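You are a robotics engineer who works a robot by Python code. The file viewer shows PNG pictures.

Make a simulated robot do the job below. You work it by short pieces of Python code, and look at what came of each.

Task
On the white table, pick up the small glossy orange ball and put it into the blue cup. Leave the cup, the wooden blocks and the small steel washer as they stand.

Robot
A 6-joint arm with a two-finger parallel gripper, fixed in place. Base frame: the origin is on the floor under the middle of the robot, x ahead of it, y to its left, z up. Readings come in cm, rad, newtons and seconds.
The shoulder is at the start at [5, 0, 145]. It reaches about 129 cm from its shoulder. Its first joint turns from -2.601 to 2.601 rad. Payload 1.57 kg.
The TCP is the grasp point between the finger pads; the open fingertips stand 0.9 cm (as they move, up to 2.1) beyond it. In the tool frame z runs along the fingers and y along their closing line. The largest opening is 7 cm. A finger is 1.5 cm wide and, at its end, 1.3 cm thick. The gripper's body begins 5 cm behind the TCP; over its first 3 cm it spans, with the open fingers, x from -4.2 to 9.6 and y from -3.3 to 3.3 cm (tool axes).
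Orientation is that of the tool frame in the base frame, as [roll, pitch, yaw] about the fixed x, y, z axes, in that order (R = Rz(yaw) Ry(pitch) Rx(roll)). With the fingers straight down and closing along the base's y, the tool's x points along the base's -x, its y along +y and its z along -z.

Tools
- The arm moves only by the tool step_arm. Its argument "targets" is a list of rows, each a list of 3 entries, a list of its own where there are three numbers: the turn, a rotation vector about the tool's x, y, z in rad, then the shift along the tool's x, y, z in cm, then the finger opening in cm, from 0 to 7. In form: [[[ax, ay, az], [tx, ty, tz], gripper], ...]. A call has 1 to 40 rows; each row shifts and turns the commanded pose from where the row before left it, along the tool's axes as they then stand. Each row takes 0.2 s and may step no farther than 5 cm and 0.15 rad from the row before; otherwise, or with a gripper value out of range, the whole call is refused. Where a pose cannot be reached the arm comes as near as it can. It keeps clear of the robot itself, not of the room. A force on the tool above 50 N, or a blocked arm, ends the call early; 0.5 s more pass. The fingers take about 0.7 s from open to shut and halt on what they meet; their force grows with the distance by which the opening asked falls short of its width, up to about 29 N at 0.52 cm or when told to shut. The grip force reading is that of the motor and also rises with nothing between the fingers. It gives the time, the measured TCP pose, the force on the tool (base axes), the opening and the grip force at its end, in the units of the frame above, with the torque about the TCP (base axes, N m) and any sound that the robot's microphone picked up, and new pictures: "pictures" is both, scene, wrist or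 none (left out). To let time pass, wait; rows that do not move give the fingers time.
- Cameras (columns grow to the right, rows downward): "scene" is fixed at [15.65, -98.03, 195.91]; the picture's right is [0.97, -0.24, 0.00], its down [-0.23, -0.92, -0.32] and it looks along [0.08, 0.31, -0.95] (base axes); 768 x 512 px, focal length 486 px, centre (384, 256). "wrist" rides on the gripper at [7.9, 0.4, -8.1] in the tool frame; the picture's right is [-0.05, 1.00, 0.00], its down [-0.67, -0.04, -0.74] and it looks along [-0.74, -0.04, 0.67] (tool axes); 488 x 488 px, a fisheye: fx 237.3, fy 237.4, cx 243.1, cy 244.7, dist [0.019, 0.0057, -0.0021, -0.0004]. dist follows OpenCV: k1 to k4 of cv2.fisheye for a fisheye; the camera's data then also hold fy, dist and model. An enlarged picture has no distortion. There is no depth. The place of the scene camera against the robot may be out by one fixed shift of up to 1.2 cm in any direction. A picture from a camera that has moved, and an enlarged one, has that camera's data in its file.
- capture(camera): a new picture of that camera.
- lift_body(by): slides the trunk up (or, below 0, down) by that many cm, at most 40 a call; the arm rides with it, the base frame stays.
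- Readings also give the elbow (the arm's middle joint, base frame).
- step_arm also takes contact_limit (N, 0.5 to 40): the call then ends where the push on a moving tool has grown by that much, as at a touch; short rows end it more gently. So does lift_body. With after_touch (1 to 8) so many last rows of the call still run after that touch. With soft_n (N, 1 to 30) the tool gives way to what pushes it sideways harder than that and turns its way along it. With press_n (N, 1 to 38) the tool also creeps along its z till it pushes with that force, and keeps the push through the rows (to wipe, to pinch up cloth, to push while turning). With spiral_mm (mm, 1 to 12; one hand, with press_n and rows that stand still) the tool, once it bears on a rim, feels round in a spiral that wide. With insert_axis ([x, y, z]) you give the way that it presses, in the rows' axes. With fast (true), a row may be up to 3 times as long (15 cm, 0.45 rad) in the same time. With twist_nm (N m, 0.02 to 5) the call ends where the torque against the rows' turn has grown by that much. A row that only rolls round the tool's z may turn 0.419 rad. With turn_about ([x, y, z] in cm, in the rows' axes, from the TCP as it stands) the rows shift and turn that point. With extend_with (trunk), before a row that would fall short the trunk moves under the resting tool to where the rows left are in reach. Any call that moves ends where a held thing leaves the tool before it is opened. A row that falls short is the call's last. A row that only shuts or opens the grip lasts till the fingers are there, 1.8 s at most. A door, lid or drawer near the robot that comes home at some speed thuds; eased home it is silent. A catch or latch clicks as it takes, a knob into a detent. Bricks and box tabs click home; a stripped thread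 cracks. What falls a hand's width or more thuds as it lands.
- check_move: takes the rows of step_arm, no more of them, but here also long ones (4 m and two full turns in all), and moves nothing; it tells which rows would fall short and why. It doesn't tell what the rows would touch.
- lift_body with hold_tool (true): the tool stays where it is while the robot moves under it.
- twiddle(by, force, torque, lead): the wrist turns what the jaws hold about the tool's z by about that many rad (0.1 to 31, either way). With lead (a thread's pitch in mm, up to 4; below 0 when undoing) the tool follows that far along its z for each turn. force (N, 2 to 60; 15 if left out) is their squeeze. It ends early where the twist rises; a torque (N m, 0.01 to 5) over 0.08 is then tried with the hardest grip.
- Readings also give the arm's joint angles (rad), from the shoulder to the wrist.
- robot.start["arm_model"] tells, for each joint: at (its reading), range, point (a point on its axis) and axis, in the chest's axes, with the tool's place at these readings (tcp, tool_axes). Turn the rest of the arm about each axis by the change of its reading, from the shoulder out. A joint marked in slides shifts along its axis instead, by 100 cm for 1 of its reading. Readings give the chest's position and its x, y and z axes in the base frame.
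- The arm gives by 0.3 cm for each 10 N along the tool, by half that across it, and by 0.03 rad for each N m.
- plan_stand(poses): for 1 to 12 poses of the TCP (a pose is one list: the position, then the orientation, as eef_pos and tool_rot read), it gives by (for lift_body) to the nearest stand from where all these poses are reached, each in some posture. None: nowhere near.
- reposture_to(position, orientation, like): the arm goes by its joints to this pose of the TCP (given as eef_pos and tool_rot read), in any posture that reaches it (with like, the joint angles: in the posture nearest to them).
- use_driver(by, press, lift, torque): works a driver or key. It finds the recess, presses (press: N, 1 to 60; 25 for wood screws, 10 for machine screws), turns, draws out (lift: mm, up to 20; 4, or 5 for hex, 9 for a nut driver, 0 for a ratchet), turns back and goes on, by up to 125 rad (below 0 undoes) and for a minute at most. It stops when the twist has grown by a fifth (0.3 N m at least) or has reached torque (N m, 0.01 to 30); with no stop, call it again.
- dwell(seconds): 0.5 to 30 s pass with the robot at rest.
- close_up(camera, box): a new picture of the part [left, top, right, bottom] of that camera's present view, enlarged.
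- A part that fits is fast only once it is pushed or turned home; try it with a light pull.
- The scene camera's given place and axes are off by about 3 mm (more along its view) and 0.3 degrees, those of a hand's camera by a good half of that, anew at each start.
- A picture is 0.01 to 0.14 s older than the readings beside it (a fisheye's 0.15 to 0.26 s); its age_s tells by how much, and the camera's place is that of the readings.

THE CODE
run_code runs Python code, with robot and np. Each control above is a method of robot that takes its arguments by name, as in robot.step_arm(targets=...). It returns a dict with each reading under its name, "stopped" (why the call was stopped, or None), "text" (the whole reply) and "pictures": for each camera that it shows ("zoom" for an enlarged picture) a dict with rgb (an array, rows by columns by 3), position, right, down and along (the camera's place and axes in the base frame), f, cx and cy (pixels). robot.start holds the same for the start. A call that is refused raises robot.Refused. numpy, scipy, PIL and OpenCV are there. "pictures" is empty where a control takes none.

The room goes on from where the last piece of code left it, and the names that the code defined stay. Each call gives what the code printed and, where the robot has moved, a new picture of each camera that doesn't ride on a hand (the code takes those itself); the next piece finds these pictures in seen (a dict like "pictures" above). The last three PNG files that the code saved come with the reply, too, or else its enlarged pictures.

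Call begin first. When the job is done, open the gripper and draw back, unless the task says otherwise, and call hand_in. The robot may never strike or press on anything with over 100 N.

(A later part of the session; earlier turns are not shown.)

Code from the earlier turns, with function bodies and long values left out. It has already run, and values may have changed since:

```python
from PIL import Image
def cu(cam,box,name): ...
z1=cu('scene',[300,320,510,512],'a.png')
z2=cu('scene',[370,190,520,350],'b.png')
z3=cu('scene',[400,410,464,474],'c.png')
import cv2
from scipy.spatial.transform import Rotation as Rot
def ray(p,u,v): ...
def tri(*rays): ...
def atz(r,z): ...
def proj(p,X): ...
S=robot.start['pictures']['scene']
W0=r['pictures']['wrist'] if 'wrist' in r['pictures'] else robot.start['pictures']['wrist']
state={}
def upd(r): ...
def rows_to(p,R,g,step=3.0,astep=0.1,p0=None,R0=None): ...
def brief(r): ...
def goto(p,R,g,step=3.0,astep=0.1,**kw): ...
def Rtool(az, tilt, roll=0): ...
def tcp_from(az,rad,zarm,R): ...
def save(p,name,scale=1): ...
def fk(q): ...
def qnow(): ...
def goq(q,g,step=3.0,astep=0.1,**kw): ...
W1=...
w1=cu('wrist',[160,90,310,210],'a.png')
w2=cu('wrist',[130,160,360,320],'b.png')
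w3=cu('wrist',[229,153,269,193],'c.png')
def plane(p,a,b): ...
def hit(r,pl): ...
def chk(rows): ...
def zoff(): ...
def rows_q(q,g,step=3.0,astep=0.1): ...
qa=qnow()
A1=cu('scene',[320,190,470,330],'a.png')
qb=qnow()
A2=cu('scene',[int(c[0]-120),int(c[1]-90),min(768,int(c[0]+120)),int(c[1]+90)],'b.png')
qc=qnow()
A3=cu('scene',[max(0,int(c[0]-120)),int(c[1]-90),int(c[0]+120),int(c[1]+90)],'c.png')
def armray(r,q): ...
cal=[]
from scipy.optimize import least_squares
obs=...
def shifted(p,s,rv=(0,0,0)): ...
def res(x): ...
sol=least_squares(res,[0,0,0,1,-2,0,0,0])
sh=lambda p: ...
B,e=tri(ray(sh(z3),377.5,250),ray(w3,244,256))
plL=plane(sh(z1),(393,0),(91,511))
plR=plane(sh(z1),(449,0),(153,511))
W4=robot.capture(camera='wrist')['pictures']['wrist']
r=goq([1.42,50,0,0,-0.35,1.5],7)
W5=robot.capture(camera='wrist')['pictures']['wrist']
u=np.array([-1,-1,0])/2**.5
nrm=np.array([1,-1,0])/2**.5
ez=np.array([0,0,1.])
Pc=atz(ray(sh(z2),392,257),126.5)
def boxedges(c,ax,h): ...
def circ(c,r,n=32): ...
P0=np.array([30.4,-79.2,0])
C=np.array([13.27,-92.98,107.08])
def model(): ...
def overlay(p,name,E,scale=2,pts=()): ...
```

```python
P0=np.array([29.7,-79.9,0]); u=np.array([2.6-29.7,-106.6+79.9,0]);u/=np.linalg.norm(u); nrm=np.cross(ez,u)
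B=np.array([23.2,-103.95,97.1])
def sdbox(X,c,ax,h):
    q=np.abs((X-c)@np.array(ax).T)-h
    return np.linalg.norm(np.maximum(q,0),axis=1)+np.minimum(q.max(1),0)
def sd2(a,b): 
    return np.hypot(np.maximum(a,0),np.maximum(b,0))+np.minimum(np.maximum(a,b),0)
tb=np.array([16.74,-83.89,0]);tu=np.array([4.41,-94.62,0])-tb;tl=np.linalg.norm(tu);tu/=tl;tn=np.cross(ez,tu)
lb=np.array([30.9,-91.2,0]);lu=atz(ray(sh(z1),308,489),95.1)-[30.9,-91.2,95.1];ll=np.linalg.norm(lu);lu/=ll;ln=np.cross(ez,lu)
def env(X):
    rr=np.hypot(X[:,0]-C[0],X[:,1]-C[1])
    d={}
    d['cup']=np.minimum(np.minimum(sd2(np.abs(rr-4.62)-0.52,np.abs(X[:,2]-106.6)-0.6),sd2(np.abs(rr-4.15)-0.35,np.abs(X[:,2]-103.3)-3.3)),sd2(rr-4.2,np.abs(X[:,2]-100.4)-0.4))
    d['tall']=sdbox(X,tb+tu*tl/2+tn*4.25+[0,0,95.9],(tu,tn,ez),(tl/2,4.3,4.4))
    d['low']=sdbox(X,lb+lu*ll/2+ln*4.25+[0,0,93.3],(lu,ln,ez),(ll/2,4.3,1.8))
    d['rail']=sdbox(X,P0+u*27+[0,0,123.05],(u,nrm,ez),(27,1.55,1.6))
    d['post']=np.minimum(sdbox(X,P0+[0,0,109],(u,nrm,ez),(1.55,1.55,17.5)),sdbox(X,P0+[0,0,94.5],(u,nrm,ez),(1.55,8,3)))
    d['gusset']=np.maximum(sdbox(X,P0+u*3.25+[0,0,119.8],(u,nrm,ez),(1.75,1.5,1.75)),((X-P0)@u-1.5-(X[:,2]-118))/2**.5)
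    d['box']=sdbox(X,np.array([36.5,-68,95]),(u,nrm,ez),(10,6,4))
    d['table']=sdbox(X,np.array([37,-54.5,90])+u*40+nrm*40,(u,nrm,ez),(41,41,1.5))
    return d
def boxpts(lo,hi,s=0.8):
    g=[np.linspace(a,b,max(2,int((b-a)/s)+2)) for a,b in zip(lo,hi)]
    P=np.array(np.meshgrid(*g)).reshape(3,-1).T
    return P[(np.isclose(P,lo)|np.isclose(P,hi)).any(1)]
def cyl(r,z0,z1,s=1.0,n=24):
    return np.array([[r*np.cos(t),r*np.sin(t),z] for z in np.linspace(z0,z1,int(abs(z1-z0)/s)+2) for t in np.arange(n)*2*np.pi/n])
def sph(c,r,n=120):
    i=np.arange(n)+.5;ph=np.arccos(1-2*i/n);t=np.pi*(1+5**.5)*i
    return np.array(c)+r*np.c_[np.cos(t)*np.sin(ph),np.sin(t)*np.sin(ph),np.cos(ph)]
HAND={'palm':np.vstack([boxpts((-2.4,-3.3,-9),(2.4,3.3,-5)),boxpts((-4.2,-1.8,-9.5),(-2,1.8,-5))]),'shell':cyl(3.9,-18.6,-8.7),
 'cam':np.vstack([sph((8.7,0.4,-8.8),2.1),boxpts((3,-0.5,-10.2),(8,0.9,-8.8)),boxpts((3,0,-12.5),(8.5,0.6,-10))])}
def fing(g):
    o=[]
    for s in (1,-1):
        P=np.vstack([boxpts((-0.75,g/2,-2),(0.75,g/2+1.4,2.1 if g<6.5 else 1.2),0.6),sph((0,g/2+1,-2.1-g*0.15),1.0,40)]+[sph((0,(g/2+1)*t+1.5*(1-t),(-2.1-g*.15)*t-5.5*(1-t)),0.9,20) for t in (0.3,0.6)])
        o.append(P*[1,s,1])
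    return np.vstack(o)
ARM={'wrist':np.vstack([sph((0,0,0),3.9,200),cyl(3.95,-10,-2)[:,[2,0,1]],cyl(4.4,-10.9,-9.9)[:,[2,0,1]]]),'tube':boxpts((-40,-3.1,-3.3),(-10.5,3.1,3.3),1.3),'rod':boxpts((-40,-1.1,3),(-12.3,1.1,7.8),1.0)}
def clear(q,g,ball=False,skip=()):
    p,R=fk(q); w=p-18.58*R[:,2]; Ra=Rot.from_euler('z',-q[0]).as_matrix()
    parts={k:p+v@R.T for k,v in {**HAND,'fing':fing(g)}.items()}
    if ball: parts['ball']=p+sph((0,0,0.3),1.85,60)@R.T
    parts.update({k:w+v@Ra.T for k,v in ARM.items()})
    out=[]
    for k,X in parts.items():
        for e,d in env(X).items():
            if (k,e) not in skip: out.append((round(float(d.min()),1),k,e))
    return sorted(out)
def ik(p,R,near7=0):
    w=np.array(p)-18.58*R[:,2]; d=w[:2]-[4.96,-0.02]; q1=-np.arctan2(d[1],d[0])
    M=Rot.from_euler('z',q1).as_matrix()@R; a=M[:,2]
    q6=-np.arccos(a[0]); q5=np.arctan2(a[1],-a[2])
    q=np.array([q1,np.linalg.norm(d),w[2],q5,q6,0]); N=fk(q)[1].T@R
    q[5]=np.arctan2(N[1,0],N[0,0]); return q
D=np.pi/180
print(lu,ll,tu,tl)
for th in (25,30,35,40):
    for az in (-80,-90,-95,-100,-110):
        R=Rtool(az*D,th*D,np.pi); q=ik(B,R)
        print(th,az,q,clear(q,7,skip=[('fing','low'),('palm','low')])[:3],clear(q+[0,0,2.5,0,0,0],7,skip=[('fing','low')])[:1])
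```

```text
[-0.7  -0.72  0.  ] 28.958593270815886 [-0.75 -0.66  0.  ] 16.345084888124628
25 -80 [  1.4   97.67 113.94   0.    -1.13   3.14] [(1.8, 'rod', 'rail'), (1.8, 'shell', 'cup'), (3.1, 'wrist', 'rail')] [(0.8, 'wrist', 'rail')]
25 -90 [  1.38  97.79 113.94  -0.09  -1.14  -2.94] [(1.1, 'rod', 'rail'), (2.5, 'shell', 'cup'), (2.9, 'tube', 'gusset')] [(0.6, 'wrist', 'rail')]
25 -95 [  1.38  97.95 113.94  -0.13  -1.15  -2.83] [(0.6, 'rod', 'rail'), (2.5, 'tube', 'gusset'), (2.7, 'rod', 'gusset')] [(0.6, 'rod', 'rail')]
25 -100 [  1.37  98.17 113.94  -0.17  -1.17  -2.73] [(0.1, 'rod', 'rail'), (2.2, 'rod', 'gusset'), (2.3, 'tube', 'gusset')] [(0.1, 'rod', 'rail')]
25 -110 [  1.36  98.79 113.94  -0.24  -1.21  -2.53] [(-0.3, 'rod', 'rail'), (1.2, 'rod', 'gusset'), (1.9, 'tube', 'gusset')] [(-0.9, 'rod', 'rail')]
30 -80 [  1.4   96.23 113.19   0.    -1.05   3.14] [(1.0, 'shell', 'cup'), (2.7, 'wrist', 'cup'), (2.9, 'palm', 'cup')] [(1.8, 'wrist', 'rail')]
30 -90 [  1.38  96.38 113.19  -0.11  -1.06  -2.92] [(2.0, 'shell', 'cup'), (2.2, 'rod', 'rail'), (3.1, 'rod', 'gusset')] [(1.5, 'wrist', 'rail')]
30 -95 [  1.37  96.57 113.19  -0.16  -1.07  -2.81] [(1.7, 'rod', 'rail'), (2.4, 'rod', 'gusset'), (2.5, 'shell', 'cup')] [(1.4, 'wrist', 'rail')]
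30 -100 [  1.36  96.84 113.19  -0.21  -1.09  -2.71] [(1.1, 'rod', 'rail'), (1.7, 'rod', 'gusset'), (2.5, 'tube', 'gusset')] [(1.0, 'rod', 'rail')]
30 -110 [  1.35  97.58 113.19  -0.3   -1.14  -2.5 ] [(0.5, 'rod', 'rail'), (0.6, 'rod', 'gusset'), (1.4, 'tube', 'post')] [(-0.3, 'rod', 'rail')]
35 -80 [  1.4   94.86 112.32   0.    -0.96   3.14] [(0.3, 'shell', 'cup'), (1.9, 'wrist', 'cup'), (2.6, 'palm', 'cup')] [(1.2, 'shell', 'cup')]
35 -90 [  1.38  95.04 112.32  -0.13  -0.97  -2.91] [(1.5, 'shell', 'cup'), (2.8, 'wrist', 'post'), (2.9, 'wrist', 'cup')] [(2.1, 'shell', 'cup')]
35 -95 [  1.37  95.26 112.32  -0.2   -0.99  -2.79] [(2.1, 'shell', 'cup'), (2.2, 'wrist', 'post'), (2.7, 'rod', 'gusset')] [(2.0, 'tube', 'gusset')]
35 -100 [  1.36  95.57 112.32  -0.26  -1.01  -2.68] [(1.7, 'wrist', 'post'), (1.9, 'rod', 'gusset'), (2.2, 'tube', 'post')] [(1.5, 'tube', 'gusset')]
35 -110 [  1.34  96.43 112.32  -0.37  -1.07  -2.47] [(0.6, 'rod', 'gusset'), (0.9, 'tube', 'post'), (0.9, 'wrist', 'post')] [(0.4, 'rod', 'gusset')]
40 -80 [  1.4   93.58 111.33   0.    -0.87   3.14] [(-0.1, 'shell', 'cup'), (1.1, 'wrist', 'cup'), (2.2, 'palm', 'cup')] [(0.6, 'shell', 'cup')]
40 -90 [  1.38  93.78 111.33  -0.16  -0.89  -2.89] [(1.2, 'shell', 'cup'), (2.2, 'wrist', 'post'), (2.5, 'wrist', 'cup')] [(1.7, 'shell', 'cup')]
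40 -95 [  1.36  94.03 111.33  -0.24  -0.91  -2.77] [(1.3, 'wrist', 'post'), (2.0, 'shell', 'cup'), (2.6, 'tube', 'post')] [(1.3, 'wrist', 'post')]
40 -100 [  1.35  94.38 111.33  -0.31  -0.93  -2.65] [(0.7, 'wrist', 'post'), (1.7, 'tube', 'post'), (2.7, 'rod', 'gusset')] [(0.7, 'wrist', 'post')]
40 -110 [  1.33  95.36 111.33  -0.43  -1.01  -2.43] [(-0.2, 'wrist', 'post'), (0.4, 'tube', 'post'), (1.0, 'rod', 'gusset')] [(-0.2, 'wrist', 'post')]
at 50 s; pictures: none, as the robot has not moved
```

```python
Rg=Rtool(-92*D,32*D,np.pi); qg=ik(B,Rg); print(qg)
def pathclear(Q,g,ball=False,n=10,skip=(),show=True):
    worst=9
    for a,b in zip(Q[:-1],Q[1:]):
        a=np.array(a,float);b=np.array(b,float)
        c=sorted((clear(a+(b-a)*t,g,ball,skip)[0],round(t,2)) for t in np.linspace(0,1,n))
        if show: print('  ->',b,fk(b)[0],c[0])
        worst=min(worst,c[0][0][0])
    return worst
for zA in (114.3,114.8):
  for q6 in (-0.55,-0.65):
    Q=[[1.37,50,zA,0,q6,-2.9],[1.37,76,zA,0,q6,-2.9],[1.375,90,zA,-0.05,q6,-2.9],[1.378,92.5,zA,-0.12,-0.8,-2.88]]
    print(zA,q6); pathclear(Q,3.6,True,n=12)
    pathclear([Q[-1],[qg[0],qg[1],zA,*qg[3:]]],7)
```

```text
[  1.38  95.91 112.86  -0.14  -1.03  -2.87]
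114.3 -0.55
  -> [  1.37  76.   114.3    0.    -0.55  -2.9 ] [ 23.28 -90.01 104.59] ((1.9, 'fing', 'tall'), np.float64(0.82))
  -> [  1.38  90.   114.3   -0.05  -0.55  -2.9 ] [  25.07 -103.93  104.6 ] ((1.4, 'fing', 'cup'), np.float64(0.27))
  -> [  1.38  92.5  114.3   -0.12  -0.8   -2.88] [  23.6  -103.82  101.07] ((1.6, 'shell', 'cup'), np.float64(0.91))
  -> [  1.38  95.91 114.3   -0.14  -1.03  -2.87] [  23.2  -103.95   98.54] ((1.6, 'shell', 'cup'), np.float64(0.0))
114.3 -0.65
  -> [  1.37  76.   114.3    0.    -0.65  -2.9 ] [ 23.07 -88.99 103.06] ((0.3, 'fing', 'tall'), np.float64(0.91))
  -> [  1.38  90.   114.3   -0.05  -0.65  -2.9 ] [  24.8  -102.92  103.07] ((0.3, 'fing', 'tall'), np.float64(0.0))
  -> [  1.38  92.5  114.3   -0.12  -0.8   -2.88] [  23.6  -103.82  101.07] ((1.6, 'shell', 'cup'), np.float64(0.55))
  -> [  1.38  95.91 114.3   -0.14  -1.03  -2.87] [  23.2  -103.95   98.54] ((1.6, 'shell', 'cup'), np.float64(0.0))
114.8 -0.55
  -> [  1.37  76.   114.8    0.    -0.55  -2.9 ] [ 23.28 -90.01 105.09] ((2.2, 'fing', 'cup'), np.float64(1.0))
  -> [  1.38  90.   114.8   -0.05  -0.55  -2.9 ] [  25.07 -103.93  105.1 ] ((1.3, 'fing', 'cup'), np.float64(0.27))
  -> [  1.38  92.5  114.8   -0.12  -0.8   -2.88] [  23.6  -103.82  101.57] ((1.7, 'shell', 'cup'), np.float64(1.0))
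  -> [  1.38  95.91 114.8   -0.14  -1.03  -2.87] [  23.2  -103.95   99.04] ((1.7, 'shell', 'cup'), np.float64(0.0))
114.8 -0.65
  -> [  1.37  76.   114.8    0.    -0.65  -2.9 ] [ 23.07 -88.99 103.56] ((0.8, 'fing', 'tall'), np.float64(0.91))
  -> [  1.38  90.   114.8   -0.05  -0.65  -2.9 ] [  24.8  -102.92  103.57] ((0.8, 'fing', 'tall'), np.float64(0.0))
  -> [  1.38  92.5  114.8   -0.12  -0.8   -2.88] [  23.6  -103.82  101.57] ((1.7, 'shell', 'cup'), np.float64(0.82))
  -> [  1.38  95.91 114.8   -0.14  -1.03  -2.87] [  23.2  -103.95   99.04] ((1.7, 'shell', 'cup'), np.float64(0.0))
at 50 s; pictures: none, as the robot has not moved
```

```python
from scipy.optimize import minimize
def clearf(q,g,ball=False,skip=()):
    p,R=fk(q); w=p-18.58*R[:,2]; Ra=Rot.from_euler('z',-q[0]).as_matrix()
    key=(g,ball)
    if key not in _c:
        _c[key]=np.vstack(list(HAND.values())+[fing(g)]+([sph((0,0,0.3),1.85,60)] if ball else []))[::2]
    X=np.vstack([p+_c[key]@R.T,w+_A@Ra.T])
    return min(d.min() for d in env(X).values())
_c={};_A=np.vstack(list(ARM.values()));_A=_A[_A[:,0]>-22][::2]
import time;t=time.time()
zA=115.0
prev=np.array([1.37,0,-0.5,-2.9]); way=[]
for rad in (66,70,74,78,82,86,90,93):
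    f=lambda x:-min(clearf([x[0],rad,zA,x[1],x[2],x[3]],3.6,True),3)+3*(x[0]-prev[0])**2*100*0.2+1.0*np.sum((x[1:]-prev[1:])**2)+100*max(0,-2.92-x[3])
    s=minimize(f,prev,method='Nelder-Mead',options=dict(maxfev=150,initial_simplex=prev+np.vstack([np.zeros(4),np.diag([0.01,0.1,0.05,0.2])])))
    prev=s.x;q=[prev[0],rad,zA,*prev[1:]];way.append(q)
    print(np.round(q,3).tolist(),fk(q)[0],clear(q,3.6,True)[:3])
print(time.time()-t)
```

```text
[1.372, 66.0, 115.0, 0.006, -0.487, -2.894] [ 21.27 -80.81 106.31] [(3.0, 'fing', 'post'), (4.4, 'fing', 'tall'), (4.5, 'ball', 'post')]
[1.373, 70.0, 115.0, 0.001, -0.489, -2.896] [ 21.95 -84.74 106.28] [(3.0, 'palm', 'post'), (3.1, 'fing', 'post'), (3.2, 'fing', 'cup')]
[1.383, 74.0, 115.0, 0.116, -0.55, -2.92] [ 22.84 -88.07 105.35] [(2.4, 'fing', 'tall'), (2.7, 'fing', 'cup'), (2.7, 'palm', 'post')]
[1.39, 78.0, 115.0, 0.352, -0.537, -2.919] [ 25.1  -91.86 106.08] [(2.6, 'palm', 'cup'), (2.8, 'shell', 'post'), (2.9, 'palm', 'post')]
[1.387, 82.0, 115.0, 0.424, -0.507, -2.92] [ 26.59 -95.92 106.77] [(3.0, 'cam', 'rail'), (3.0, 'palm', 'cup'), (3.0, 'shell', 'gusset')]
[1.403, 86.0, 115.0, 0.703, -0.629, -2.92] [ 28.81 -98.44 106.66] [(2.8, 'shell', 'cup'), (3.0, 'shell', 'rail'), (3.0, 'wrist', 'rail')]
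[1.403, 90.0, 115.0, 0.703, -0.629, -2.92] [  29.47 -102.39  106.66] [(2.6, 'wrist', 'rail'), (3.0, 'shell', 'cup'), (3.0, 'shell', 'rail')]
[1.403, 93.0, 115.0, 0.703, -0.629, -2.92] [  29.97 -105.35  106.66] [(2.5, 'wrist', 'rail'), (3.4, 'wrist', 'gusset'), (3.5, 'shell', 'cup')]
0.9987955093383789
at 50 s; pictures: none, as the robot has not moved
```

```python
zA=115.0
PATH=[[1.373,50,zA,0,-0.49,-2.85],[1.373,68,zA,0,-0.49,-2.85],[1.383,76,zA,0.2,-0.5,-2.85],[1.383,84,zA,0.3,-0.5,-2.85],[1.378,92,zA,0.2,-0.55,-2.85],[1.374,95,zA,-0.08,-0.8,-2.85]]
pathclear(PATH,3.6,True,n=12)
pathclear([PATH[-1],[qg[0],qg[1],zA,*qg[3:]]],7)
r=goq([1.40,50,0,0,-0.49,-0.7],3,astep=0.14)
r=goq(PATH[0],3,astep=0.14)
r=upd(robot.lift_body(by=zA-qnow()[2])); brief(r)
r=goq([1.373,62,zA,0,-0.49,-2.85],3,contact_limit=6)
def look(name='w.png',scale=2,pts=None):
    upd(robot.dwell(seconds=0.5))
    p=robot.capture(camera='wrist')['pictures']['wrist']; overlay(p,name,circ(C,5.1),scale,[B] if pts is None else pts); return p
W6=look(); print(qnow(),clear(qnow(),3)[:3])
```

```text
-> [  1.37  68.   115.     0.    -0.49  -2.85] [ 21.54 -82.77 106.26] ((2.8, 'fing', 'post'), np.float64(1.0))
  -> [  1.38  76.   115.     0.2   -0.5   -2.85] [ 23.93 -90.37 106.27] ((2.3, 'palm', 'post'), np.float64(0.45))
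  -> [  1.38  84.   115.     0.3   -0.5   -2.85] [ 26.27 -98.07 106.49] ((2.3, 'palm', 'cup'), np.float64(0.45))
  -> [  1.38  92.   115.     0.2   -0.55  -2.85] [  27.52 -105.49  105.48] ((2.4, 'wrist', 'gusset'), np.float64(1.0))
  -> [  1.37  95.   115.    -0.08  -0.8   -2.85] [  25.02 -106.09  101.71] ((1.9, 'tube', 'gusset'), np.float64(0.91))
  -> [  1.38  95.91 115.    -0.14  -1.03  -2.87] [  23.2  -103.95   99.24] ((2.0, 'tube', 'gusset'), np.float64(0.0))
{'stopped': None, 'eef_pos': [16.19, -65.51, 117.22], 'tool_rot': [-2.261, 0.737, 2.81], 'wrist_force': [-0.2, -0.3, -0.1], 'finger_gap': 2.97, 'grasp_force': 0.0, 'joint angles': [1.4, 0.0, 0.012, 0.009, 0.005, -0.49, -0.71], 'chest position': [0.02, 0.04, 125.8]}
   joints allow a turn about the tool's z of: [3.665, -2.269]
{'stopped': None, 'eef_pos': [18.04, -65.09, 117.24], 'tool_rot': [-2.643, -1.007, -1.942], 'wrist_force': [0.5, 0.2, 0.5], 'finger_gap': 2.97, 'grasp_force': 0.0, 'joint angles': [1.374, 0.0, 0.012, 0.009, 0.005, -0.489, -2.854], 'chest position': [0.02, 0.04, 125.75]}
   joints allow a turn about the tool's z of: [5.76, -0.175]
{'stopped': None, 'eef_pos': [18.07, -65.19, 106.47], 'tool_rot': [-2.638, -1.007, -1.95], 'wrist_force': [0.2, -0.7, -1.0], 'finger_gap': 2.97, 'grasp_force': 0.1, 'joint angles': [1.375, 0.0, 0.012, 0.009, 0.007, -0.487, -2.852], 'chest position': [0.02, 0.01, 115.08]}
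{'stopped': None, 'eef_pos': [20.49, -76.65, 106.33], 'tool_rot': [-2.658, -1.005, -1.933], 'wrist_force': [-0.4, 0.2, 0.0], 'finger_gap': 2.97, 'grasp_force': 0.0, 'joint angles': [1.372, 0.0, 0.072, 0.068, -0.007, -0.494, -2.847], 'chest position': [-0.1, -0.08, 115.18]}
   joints allow a turn about the tool's z of: [5.76, -0.175]
[  1.37  61.97 115.18  -0.01  -0.49  -2.85] [(4.2, 'fing', 'post'), (6.7, 'fing', 'tall'), (7.3, 'palm', 'box')]
at 65 s; pictures: scene, w.png
```

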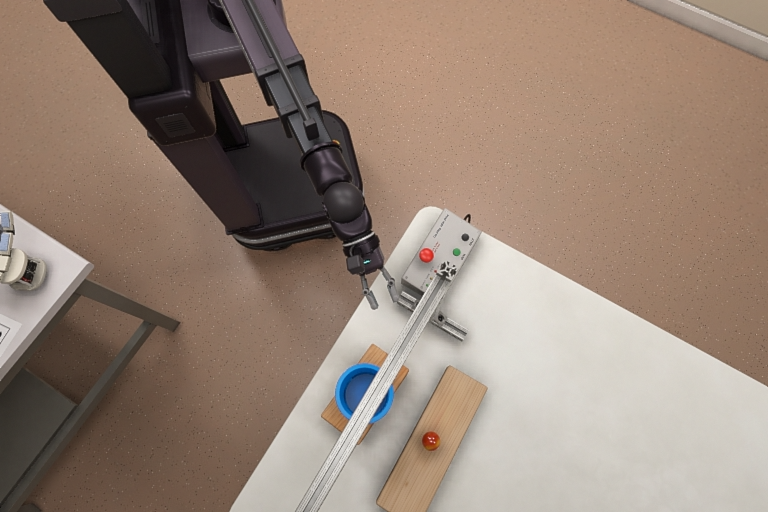

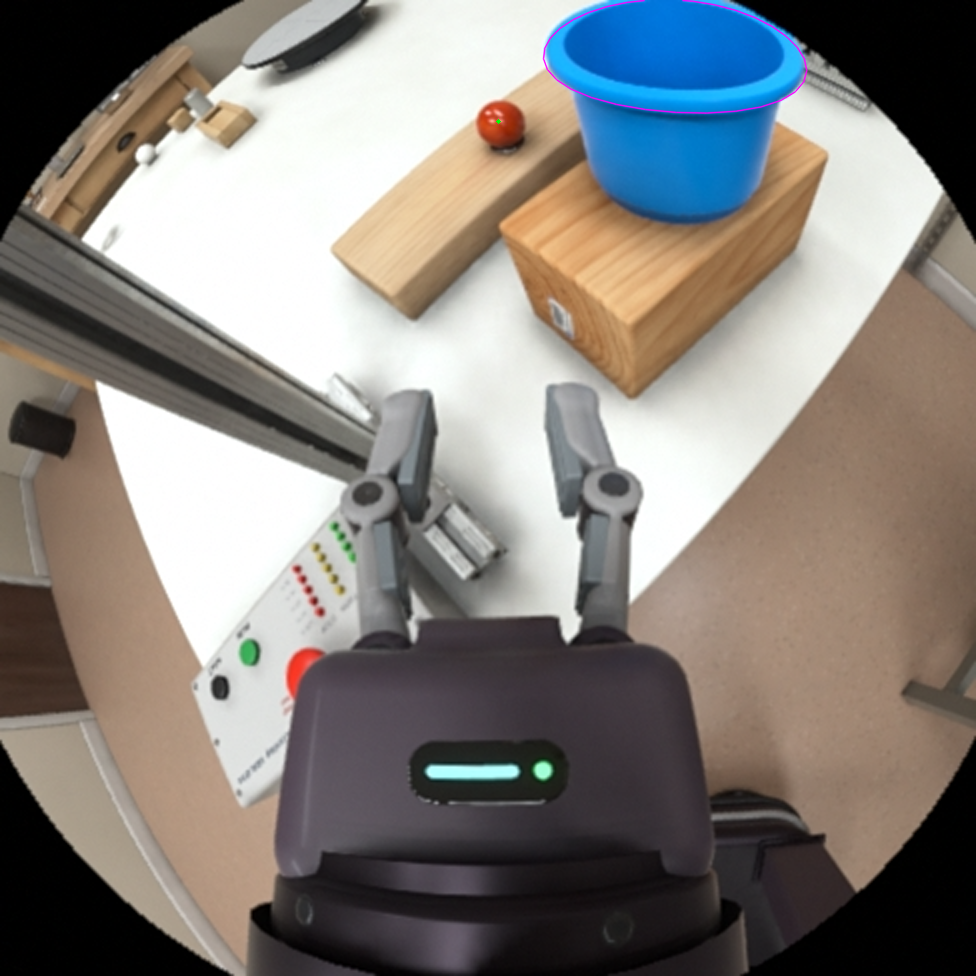

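```python
print(W6['position'])
r=goq(PATH[1],3,step=2,contact_limit=5)
if not r['stopped']: r=goq(PATH[2],3,step=2,contact_limit=5)
W7=look(); print(qnow(),clear(qnow(),3)[:3],W7['position'])
_=cu('scene',[310,230,490,410],'a.png')
```

```text
[ 17.1  -73.9  116.85]
{'stopped': None, 'eef_pos': [21.63, -82.93, 106.46], 'tool_rot': [-2.658, -1.005, -1.933], 'wrist_force': [-0.7, 0.7, 0.5], 'finger_gap': 2.97, 'grasp_force': 0.0, 'joint angles': [1.372, 0.0, 0.101, 0.099, -0.005, -0.494, -2.847], 'chest position': [-0.07, 0.08, 115.18]}
   joints allow a turn about the tool's z of: [5.76, -0.175]
{'stopped': None, 'eef_pos': [23.87, -90.49, 106.51], 'tool_rot': [-2.383, -0.873, -2.165], 'wrist_force': [-0.8, 0.2, -0.6], 'finger_gap': 2.97, 'grasp_force': 0.0, 'joint angles': [1.384, 0.0, 0.141, 0.14, 0.208, -0.496, -2.854], 'chest position': [-0.07, 0.08, 115.13]}
   joints allow a turn about the tool's z of: [5.76, -0.175]
[  1.38  76.07 115.13   0.21  -0.5   -2.85] [(2.4, 'cam', 'rail'), (2.7, 'palm', 'post'), (2.7, 'shell', 'post')] [ 18.55 -87.88 116.25]
at 72 s; pictures: scene, w.png, a.png
```

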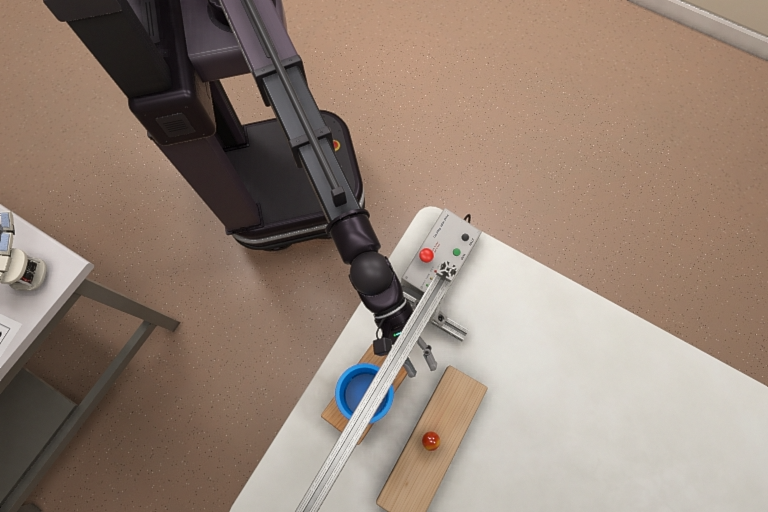

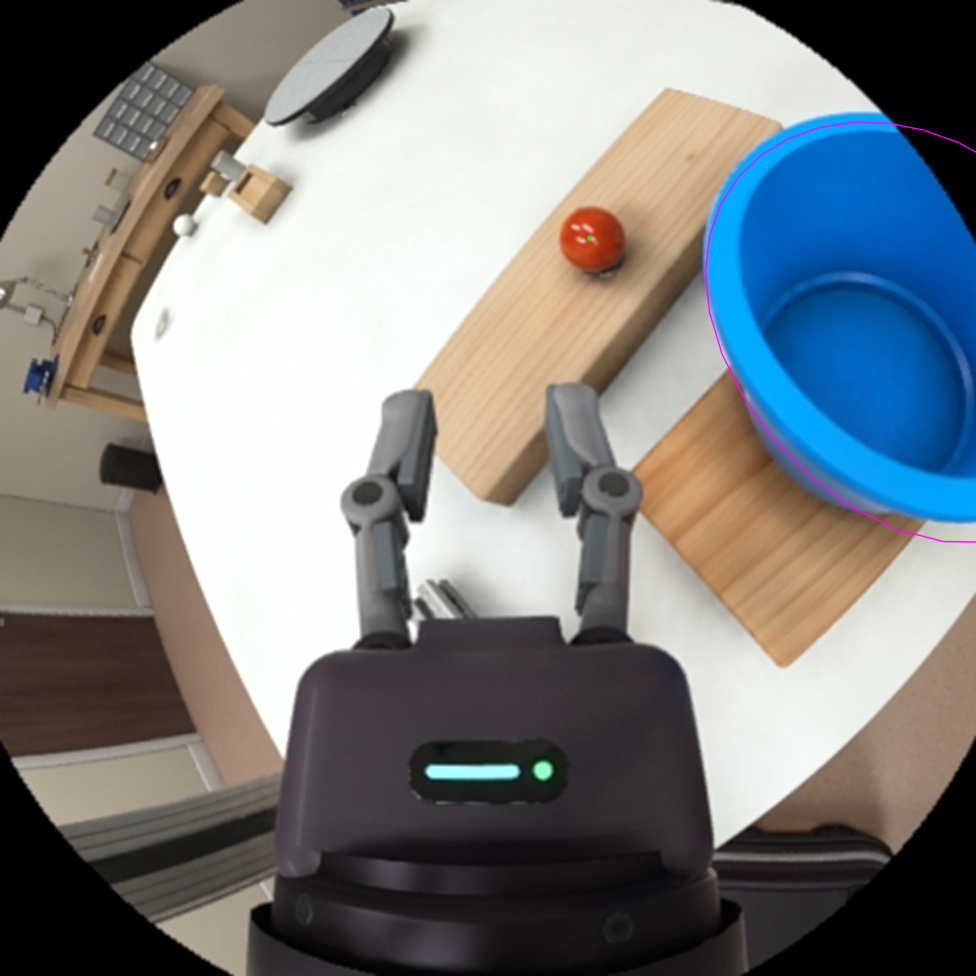

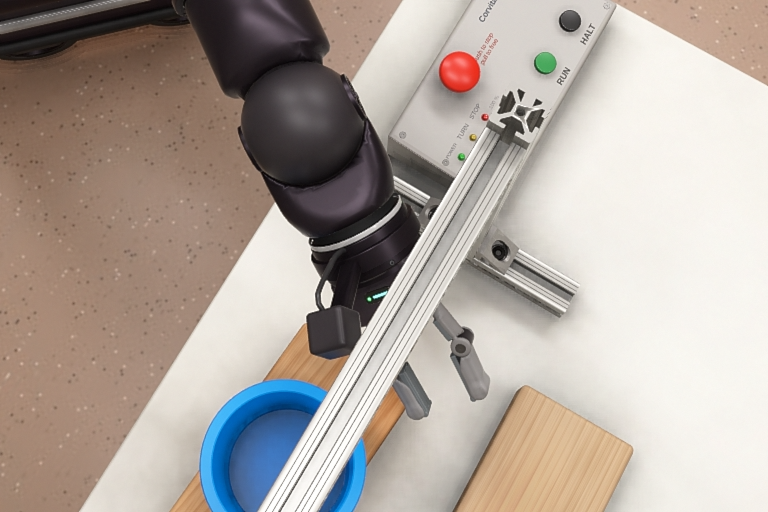

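```python
C=np.array([13.25,-93.3,107.0])
r=goq(PATH[3],3,step=2,contact_limit=5)
W8=look('a.png'); print(qnow(),clear(qnow(),3)[:3],W8['position'])
if not r['stopped']: r=goq(PATH[4],3,step=2,contact_limit=5)
W9=look(); print(qnow(),clear(qnow(),3)[:3],W9['position'])
```

```text
{'stopped': None, 'eef_pos': [26.3, -98.14, 106.62], 'tool_rot': [-2.292, -0.799, -2.231], 'wrist_force': [1.2, 0.7, -0.2], 'finger_gap': 2.97, 'grasp_force': 0.0, 'joint angles': [1.382, 0.0, 0.182, 0.18, 0.295, -0.503, -2.845], 'chest position': [-0.07, 0.07, 115.13]}
   joints allow a turn about the tool's z of: [5.76, -0.175]
[  1.38  84.17 115.13   0.29  -0.5   -2.85] [(2.7, 'shell', 'cup'), (2.7, 'wrist', 'gusset'), (3.0, 'cam', 'rail')] [ 20.13 -95.82 115.83]
{'stopped': None, 'eef_pos': [27.36, -105.46, 105.67], 'tool_rot': [-2.433, -0.837, -2.113], 'wrist_force': [1.2, -0.6, 0.1], 'finger_gap': 2.97, 'grasp_force': 0.1, 'joint angles': [1.381, 0.0, 0.22, 0.218, 0.204, -0.546, -2.85], 'chest position': [-0.07, 0.06, 115.13]}
   joints allow a turn about the tool's z of: [5.76, -0.175]
[  1.38  91.77 115.13   0.2   -0.55  -2.85] [(2.4, 'wrist', 'rail'), (2.6, 'wrist', 'gusset'), (2.8, 'wrist', 'post')] [  22.08 -103.35  115.74]
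at 80 s; pictures: scene, a.png, w.png
```

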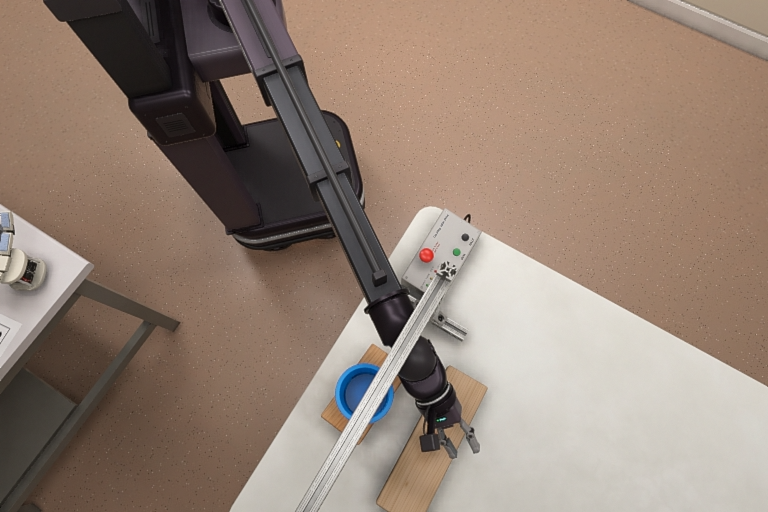

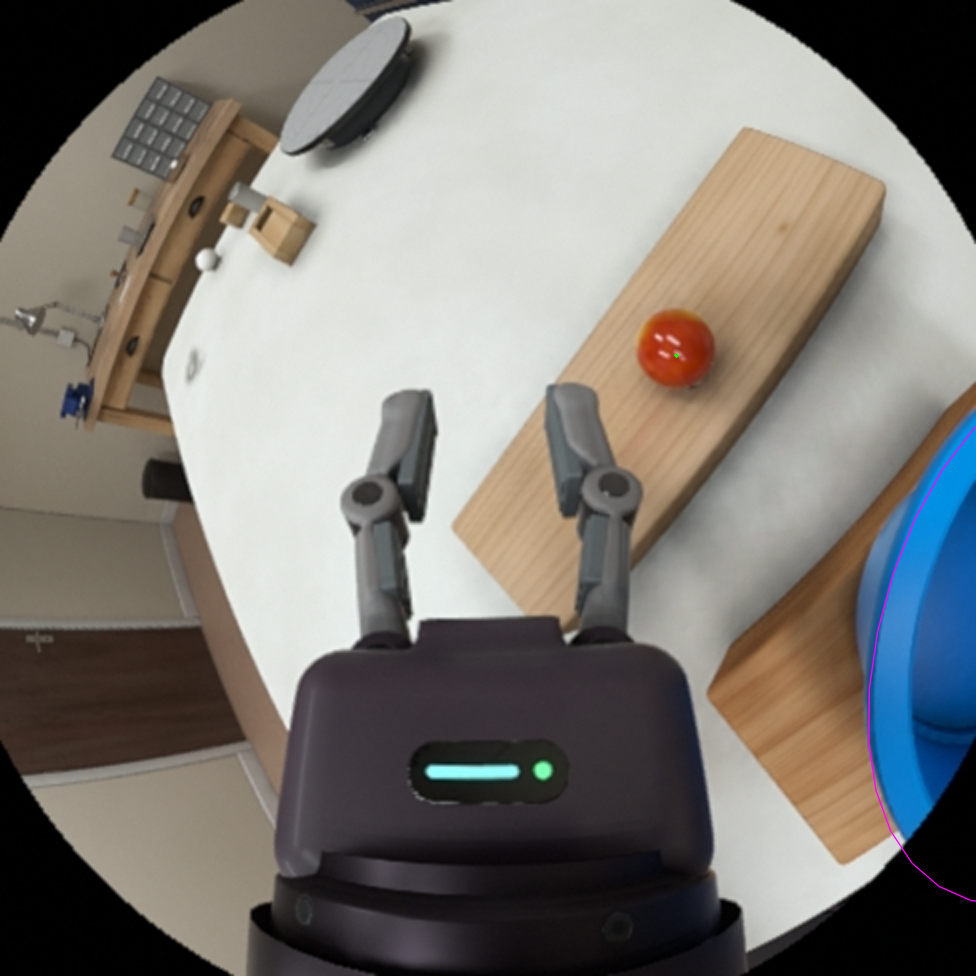

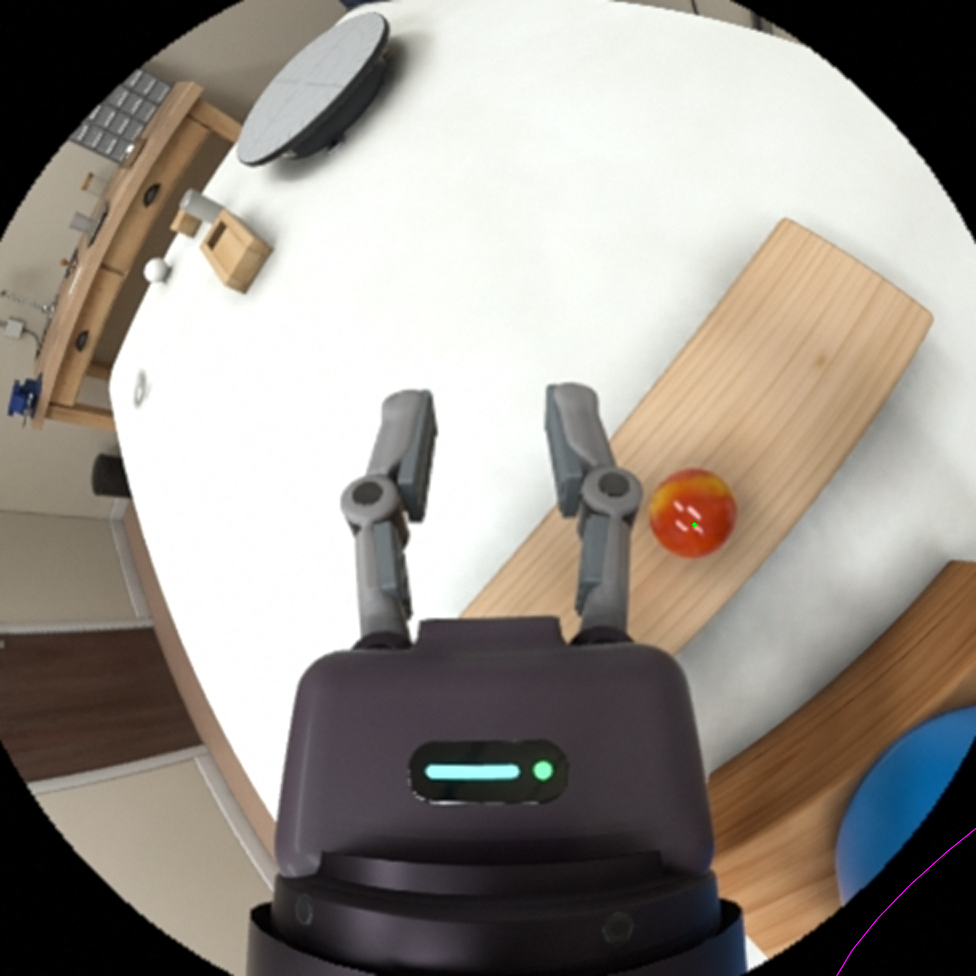

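```python
def ballfit(p,guess):
    im=cv2.resize(p['rgb'],None,fx=4,fy=4,interpolation=cv2.INTER_CUBIC)
    hsv=cv2.cvtColor(im,cv2.COLOR_RGB2HSV)
    m=((hsv[...,1]>165)&((hsv[...,0]<30)|(hsv[...,0]>170))&(hsv[...,2]>70)).astype(np.uint8)
    c=(proj(p,guess)+0.5)*4; rad=p['f']*4*2.6/np.linalg.norm(guess-p['position'])
    yy,xx=np.mgrid[:m.shape[0],:m.shape[1]]; m[(xx-c[0])**2+(yy-c[1])**2>rad**2]=0
    cs,_=cv2.findContours(m,cv2.RETR_EXTERNAL,cv2.CHAIN_APPROX_NONE); k=max(cs,key=cv2.contourArea)[:,0,:]
    Dn=np.array([ray(p,*((x+0.5)/4-0.5))[1] for x in k[::4]])
    d0=Dn.mean(0);d0/=np.linalg.norm(d0)
    f=lambda x:(np.arccos(np.clip(Dn@(x[:3]/np.linalg.norm(x[:3])),-1,1))-x[3])*240
    s=least_squares(f,[*d0,0.1],loss='cauchy',f_scale=0.4); d=s.x[:3]/np.linalg.norm(s.x[:3])
    return (np.array(p['position']),d),s.x[3]
F=[ballfit(p,B) for p in (W6,W7,W8,W9)]
B2,e=tri(*[f[0] for f in F]);print(B2,e,[round(2*np.sin(f[1])*np.linalg.norm(B2-f[0][0]),2) for f in F])
r=goq(PATH[5],3,step=2,contact_limit=5)
r=upd(robot.step_arm(targets=[[[0,0,0],[0,0,0],6.2]]))
W10=look(pts=[B2]); print(qnow(),clear(qnow(),7)[:3],W10['position'])
F.append(ballfit(W10,B2))
B2,e=tri(*[f[0] for f in F]);print(B2,e,[round(2*np.sin(f[1])*np.linalg.norm(B2-f[0][0]),2) for f in F])
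```

```text
[  23.26 -104.43   96.58] [0.06, 0.05, 0.08, 0.07] [np.float64(3.2), np.float64(3.26), np.float64(3.27), np.float64(3.29)]
{'stopped': None, 'eef_pos': [25.05, -106.05, 101.81], 'tool_rot': [-2.977, -0.764, -1.696], 'wrist_force': [-0.2, -0.3, -0.4], 'finger_gap': 2.97, 'grasp_force': 0.0, 'joint angles': [1.374, 0.0, 0.236, 0.234, -0.086, -0.798, -2.85], 'chest position': [0.05, 0.04, 115.19]}
   joints allow a turn about the tool's z of: [5.76, -0.175]
[  1.37  95.07 115.2   -0.09  -0.8   -2.85] [(1.8, 'tube', 'gusset'), (2.2, 'wrist', 'rail'), (2.3, 'wrist', 'gusset')] [  23.51 -106.28  113.06]
[  23.26 -104.45   96.55] [0.06, 0.05, 0.08, 0.08, 0.04] [np.float64(3.21), np.float64(3.27), np.float64(3.27), np.float64(3.3), np.float64(3.32)]
at 83 s; pictures: scene, w.png
```

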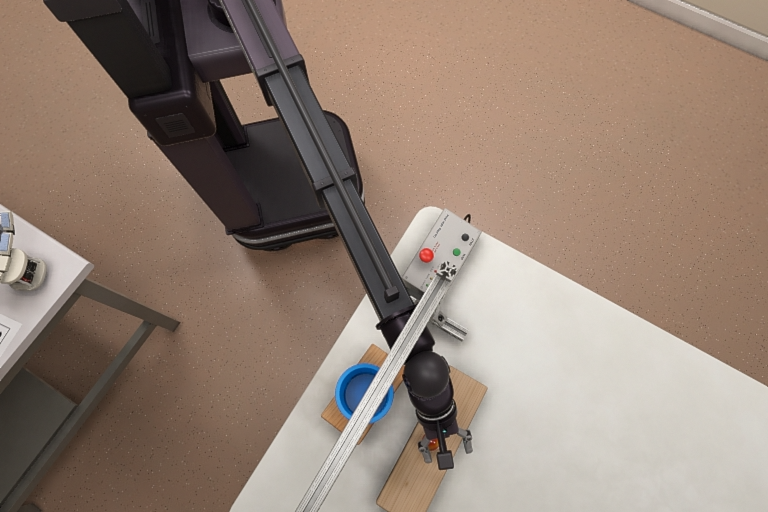

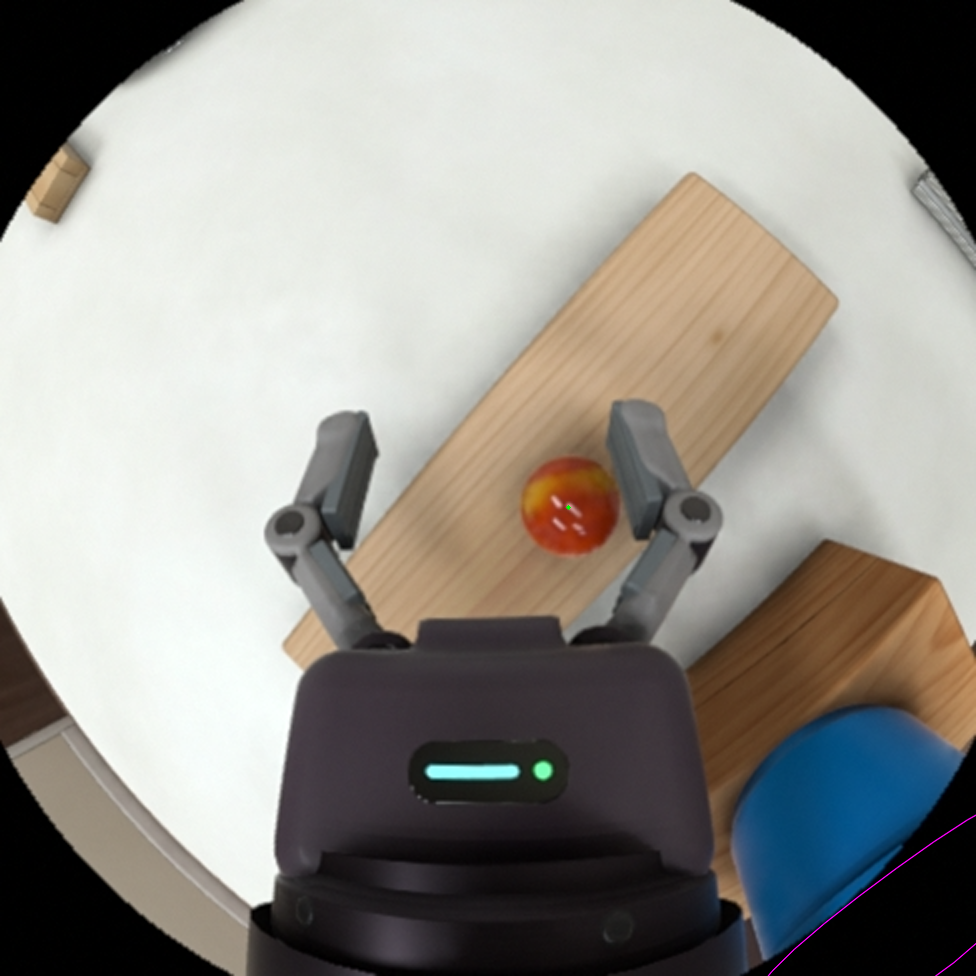

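```python
B=B2.copy()
Rg=Rtool(-92*D,32*D,np.pi); Pg=B-0.8*Rg[:,2]; qg=ik(Pg,Rg); print(qg,clear(qg,6.2,skip=[('fing','low')])[:4])
r=goq(qg,6.2,step=1,astep=0.05,contact_limit=4)
W11=look(); print(qnow(),clear(qnow(),7)[:3])
F.append(ballfit(W11,B)); o,d=F[-1][0]
print('ball by last ray',atz((o,d),B[2]),'in tool',state['R'].T@(B-state['p']), 'target',Pg,state['p'])
_=cu('scene',[360,330,520,490],'a.png')
```

```text
[  1.38  96.   112.99  -0.14  -1.03  -2.87] [(2.1, 'shell', 'cup'), (2.3, 'rod', 'rail'), (2.8, 'rod', 'gusset'), (3.1, 'wrist', 'post')]
{'stopped': None, 'eef_pos': [23.31, -103.95, 99.36], 'tool_rot': [-3.137, -0.558, -1.609], 'wrist_force': [0.5, 0.4, 0.8], 'finger_gap': 6.17, 'grasp_force': 0.0, 'joint angles': [1.377, 0.0, 0.241, 0.239, -0.136, -1.028, -2.875], 'chest position': [0.06, 0.05, 115.22]}
   joints allow a turn about the tool's z of: [5.76, 0.0]
[  1.38  95.97 115.22  -0.14  -1.03  -2.88] [(1.9, 'tube', 'gusset'), (2.0, 'wrist', 'rail'), (2.3, 'rod', 'rail')]
ball by last ray [  23.3  -104.4    96.55] in tool [-1.05  0.06  2.62] target [  23.28 -104.03   97.23] [  23.33 -103.96   99.33]
at 86 s; pictures: scene, w.png, a.png
```

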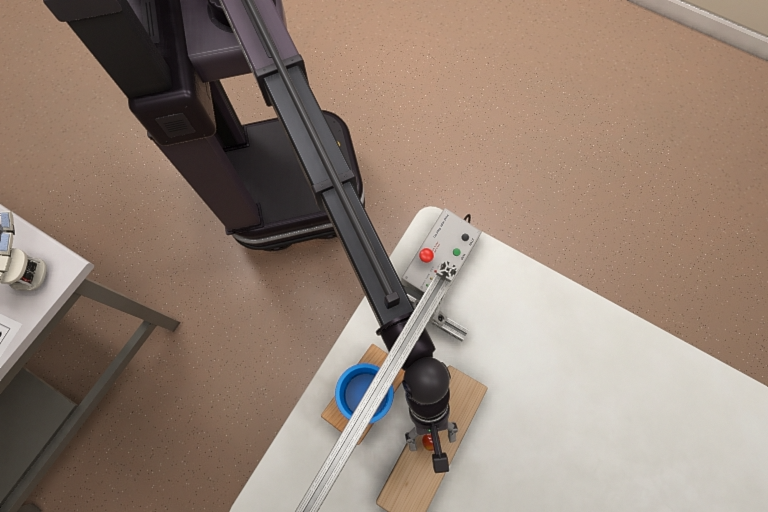

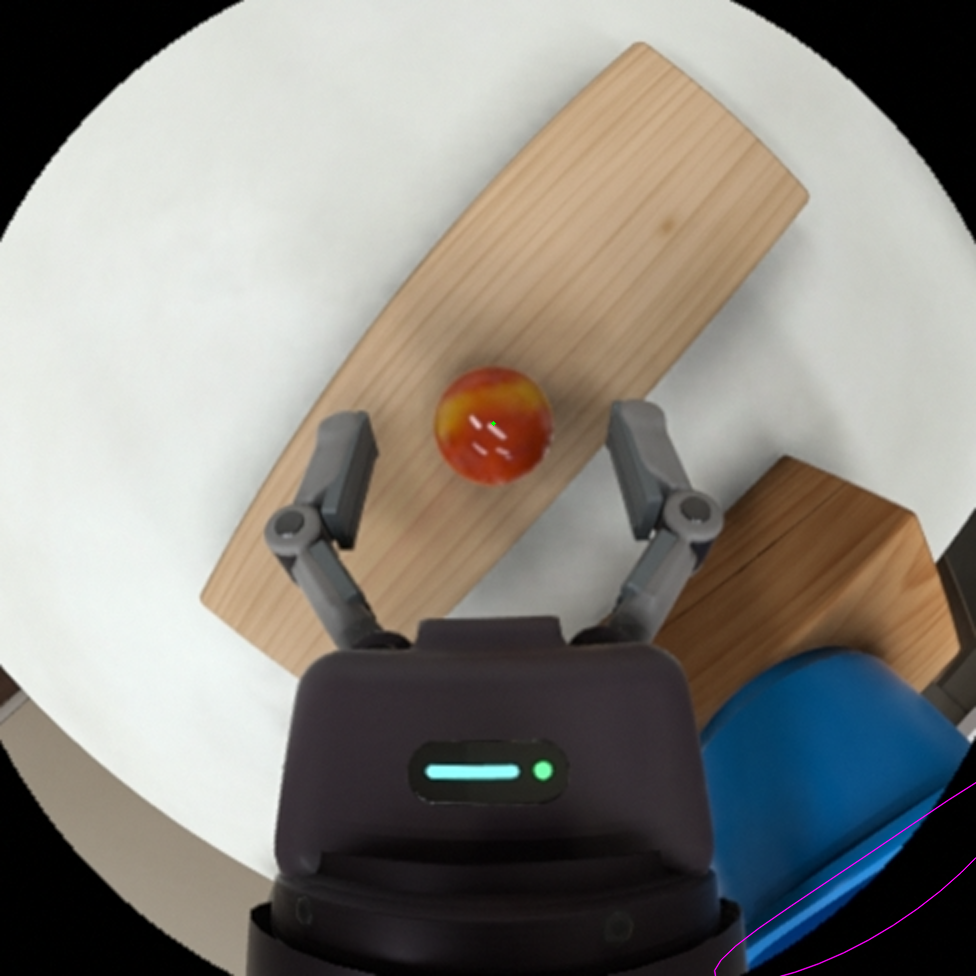

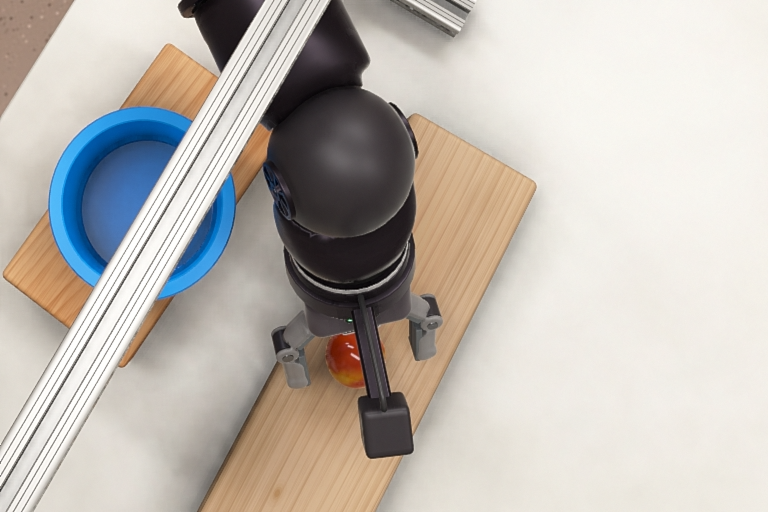

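```python
r=upd(robot.lift_body(by=round(Pg[2]-state['p'][2],2),contact_limit=4)); brief(r)
W12=look(); print(qnow(),clear(qnow(),6.2)[:3])
F.append(ballfit(W12,B)); o,d=F[-1][0]
B3,e=tri(*[f[0] for f in F]);print(B3,e)
print('ball by last ray',atz((o,d),B[2]),'in tool',state['R'].T@(B-state['p']),state['R'].T@(atz((o,d),B[2])-state['p']), 'target',Pg,state['p'])
```

```text
{'stopped': None, 'eef_pos': [23.26, -103.96, 97.24], 'tool_rot': [-3.137, -0.554, -1.607], 'wrist_force': [-0.6, -0.7, -0.3], 'finger_gap': 6.17, 'grasp_force': 0.1, 'joint angles': [1.377, 0.0, 0.241, 0.239, -0.134, -1.031, -2.875], 'chest position': [0.03, -0.03, 113.14]}
[  1.38  95.97 113.15  -0.13  -1.03  -2.88] [(0.1, 'fing', 'low'), (2.0, 'shell', 'cup'), (2.4, 'rod', 'rail')]
[  23.25 -104.44   96.57] [0.04, 0.06, 0.09, 0.09, 0.04, 0.06, 0.13]
ball by last ray [  23.12 -104.46   96.55] in tool [ 0.06 -0.04  0.87] [0.07 0.1  0.87] target [  23.28 -104.03   97.23] [  23.24 -103.94   97.26]
at 88 s; pictures: scene, w.png
```

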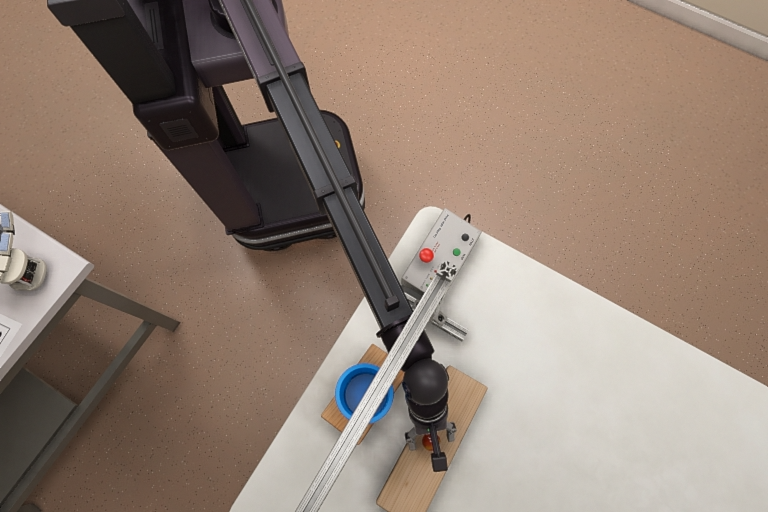

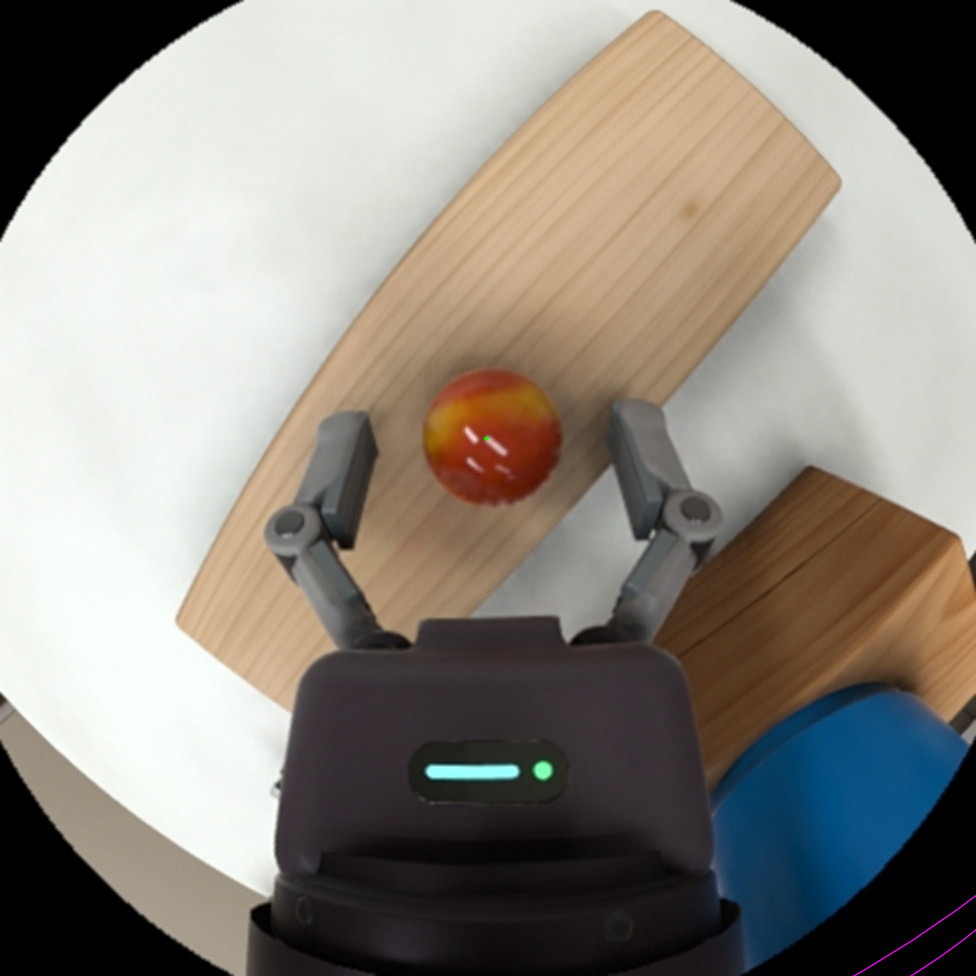

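```python
Z=[[0,0,0],[0,0,0]]
r=upd(robot.step_arm(targets=[Z+[5.0],Z+[4.0]])); brief(r)
W13=look(); brief(state['r'])
_=cu('scene',[400,410,464,474],'a.png')
_=cu('wrist',[170,160,320,290],'b.png')
```

```text
{'stopped': None, 'eef_pos': [23.21, -103.95, 97.25], 'tool_rot': [-3.136, -0.552, -1.607], 'wrist_force': [0.7, 1.1, 0.2], 'finger_gap': 4.02, 'grasp_force': 1.0, 'joint angles': [1.377, 0.0, 0.241, 0.239, -0.134, -1.033, -2.876], 'chest position': [0.03, -0.02, 113.14]}
   mean force: [-0.23, -0.33, 0.12]
   joints allow a turn about the tool's z of: [5.76, 0.0]
{'stopped': None, 'eef_pos': [23.21, -103.95, 97.25], 'tool_rot': [-3.136, -0.552, -1.607], 'wrist_force': [-0.4, 0.2, -0.4], 'finger_gap': 4.01, 'grasp_force': 0.1, 'joint angles': [1.377, 0.0, 0.241, 0.239, -0.134, -1.033, -2.876], 'chest position': [0.03, -0.02, 113.14]}
   mean force: [-0.1, 0.36, 0.06]
at 89 s; pictures: scene, w.png, a.png, b.png
```

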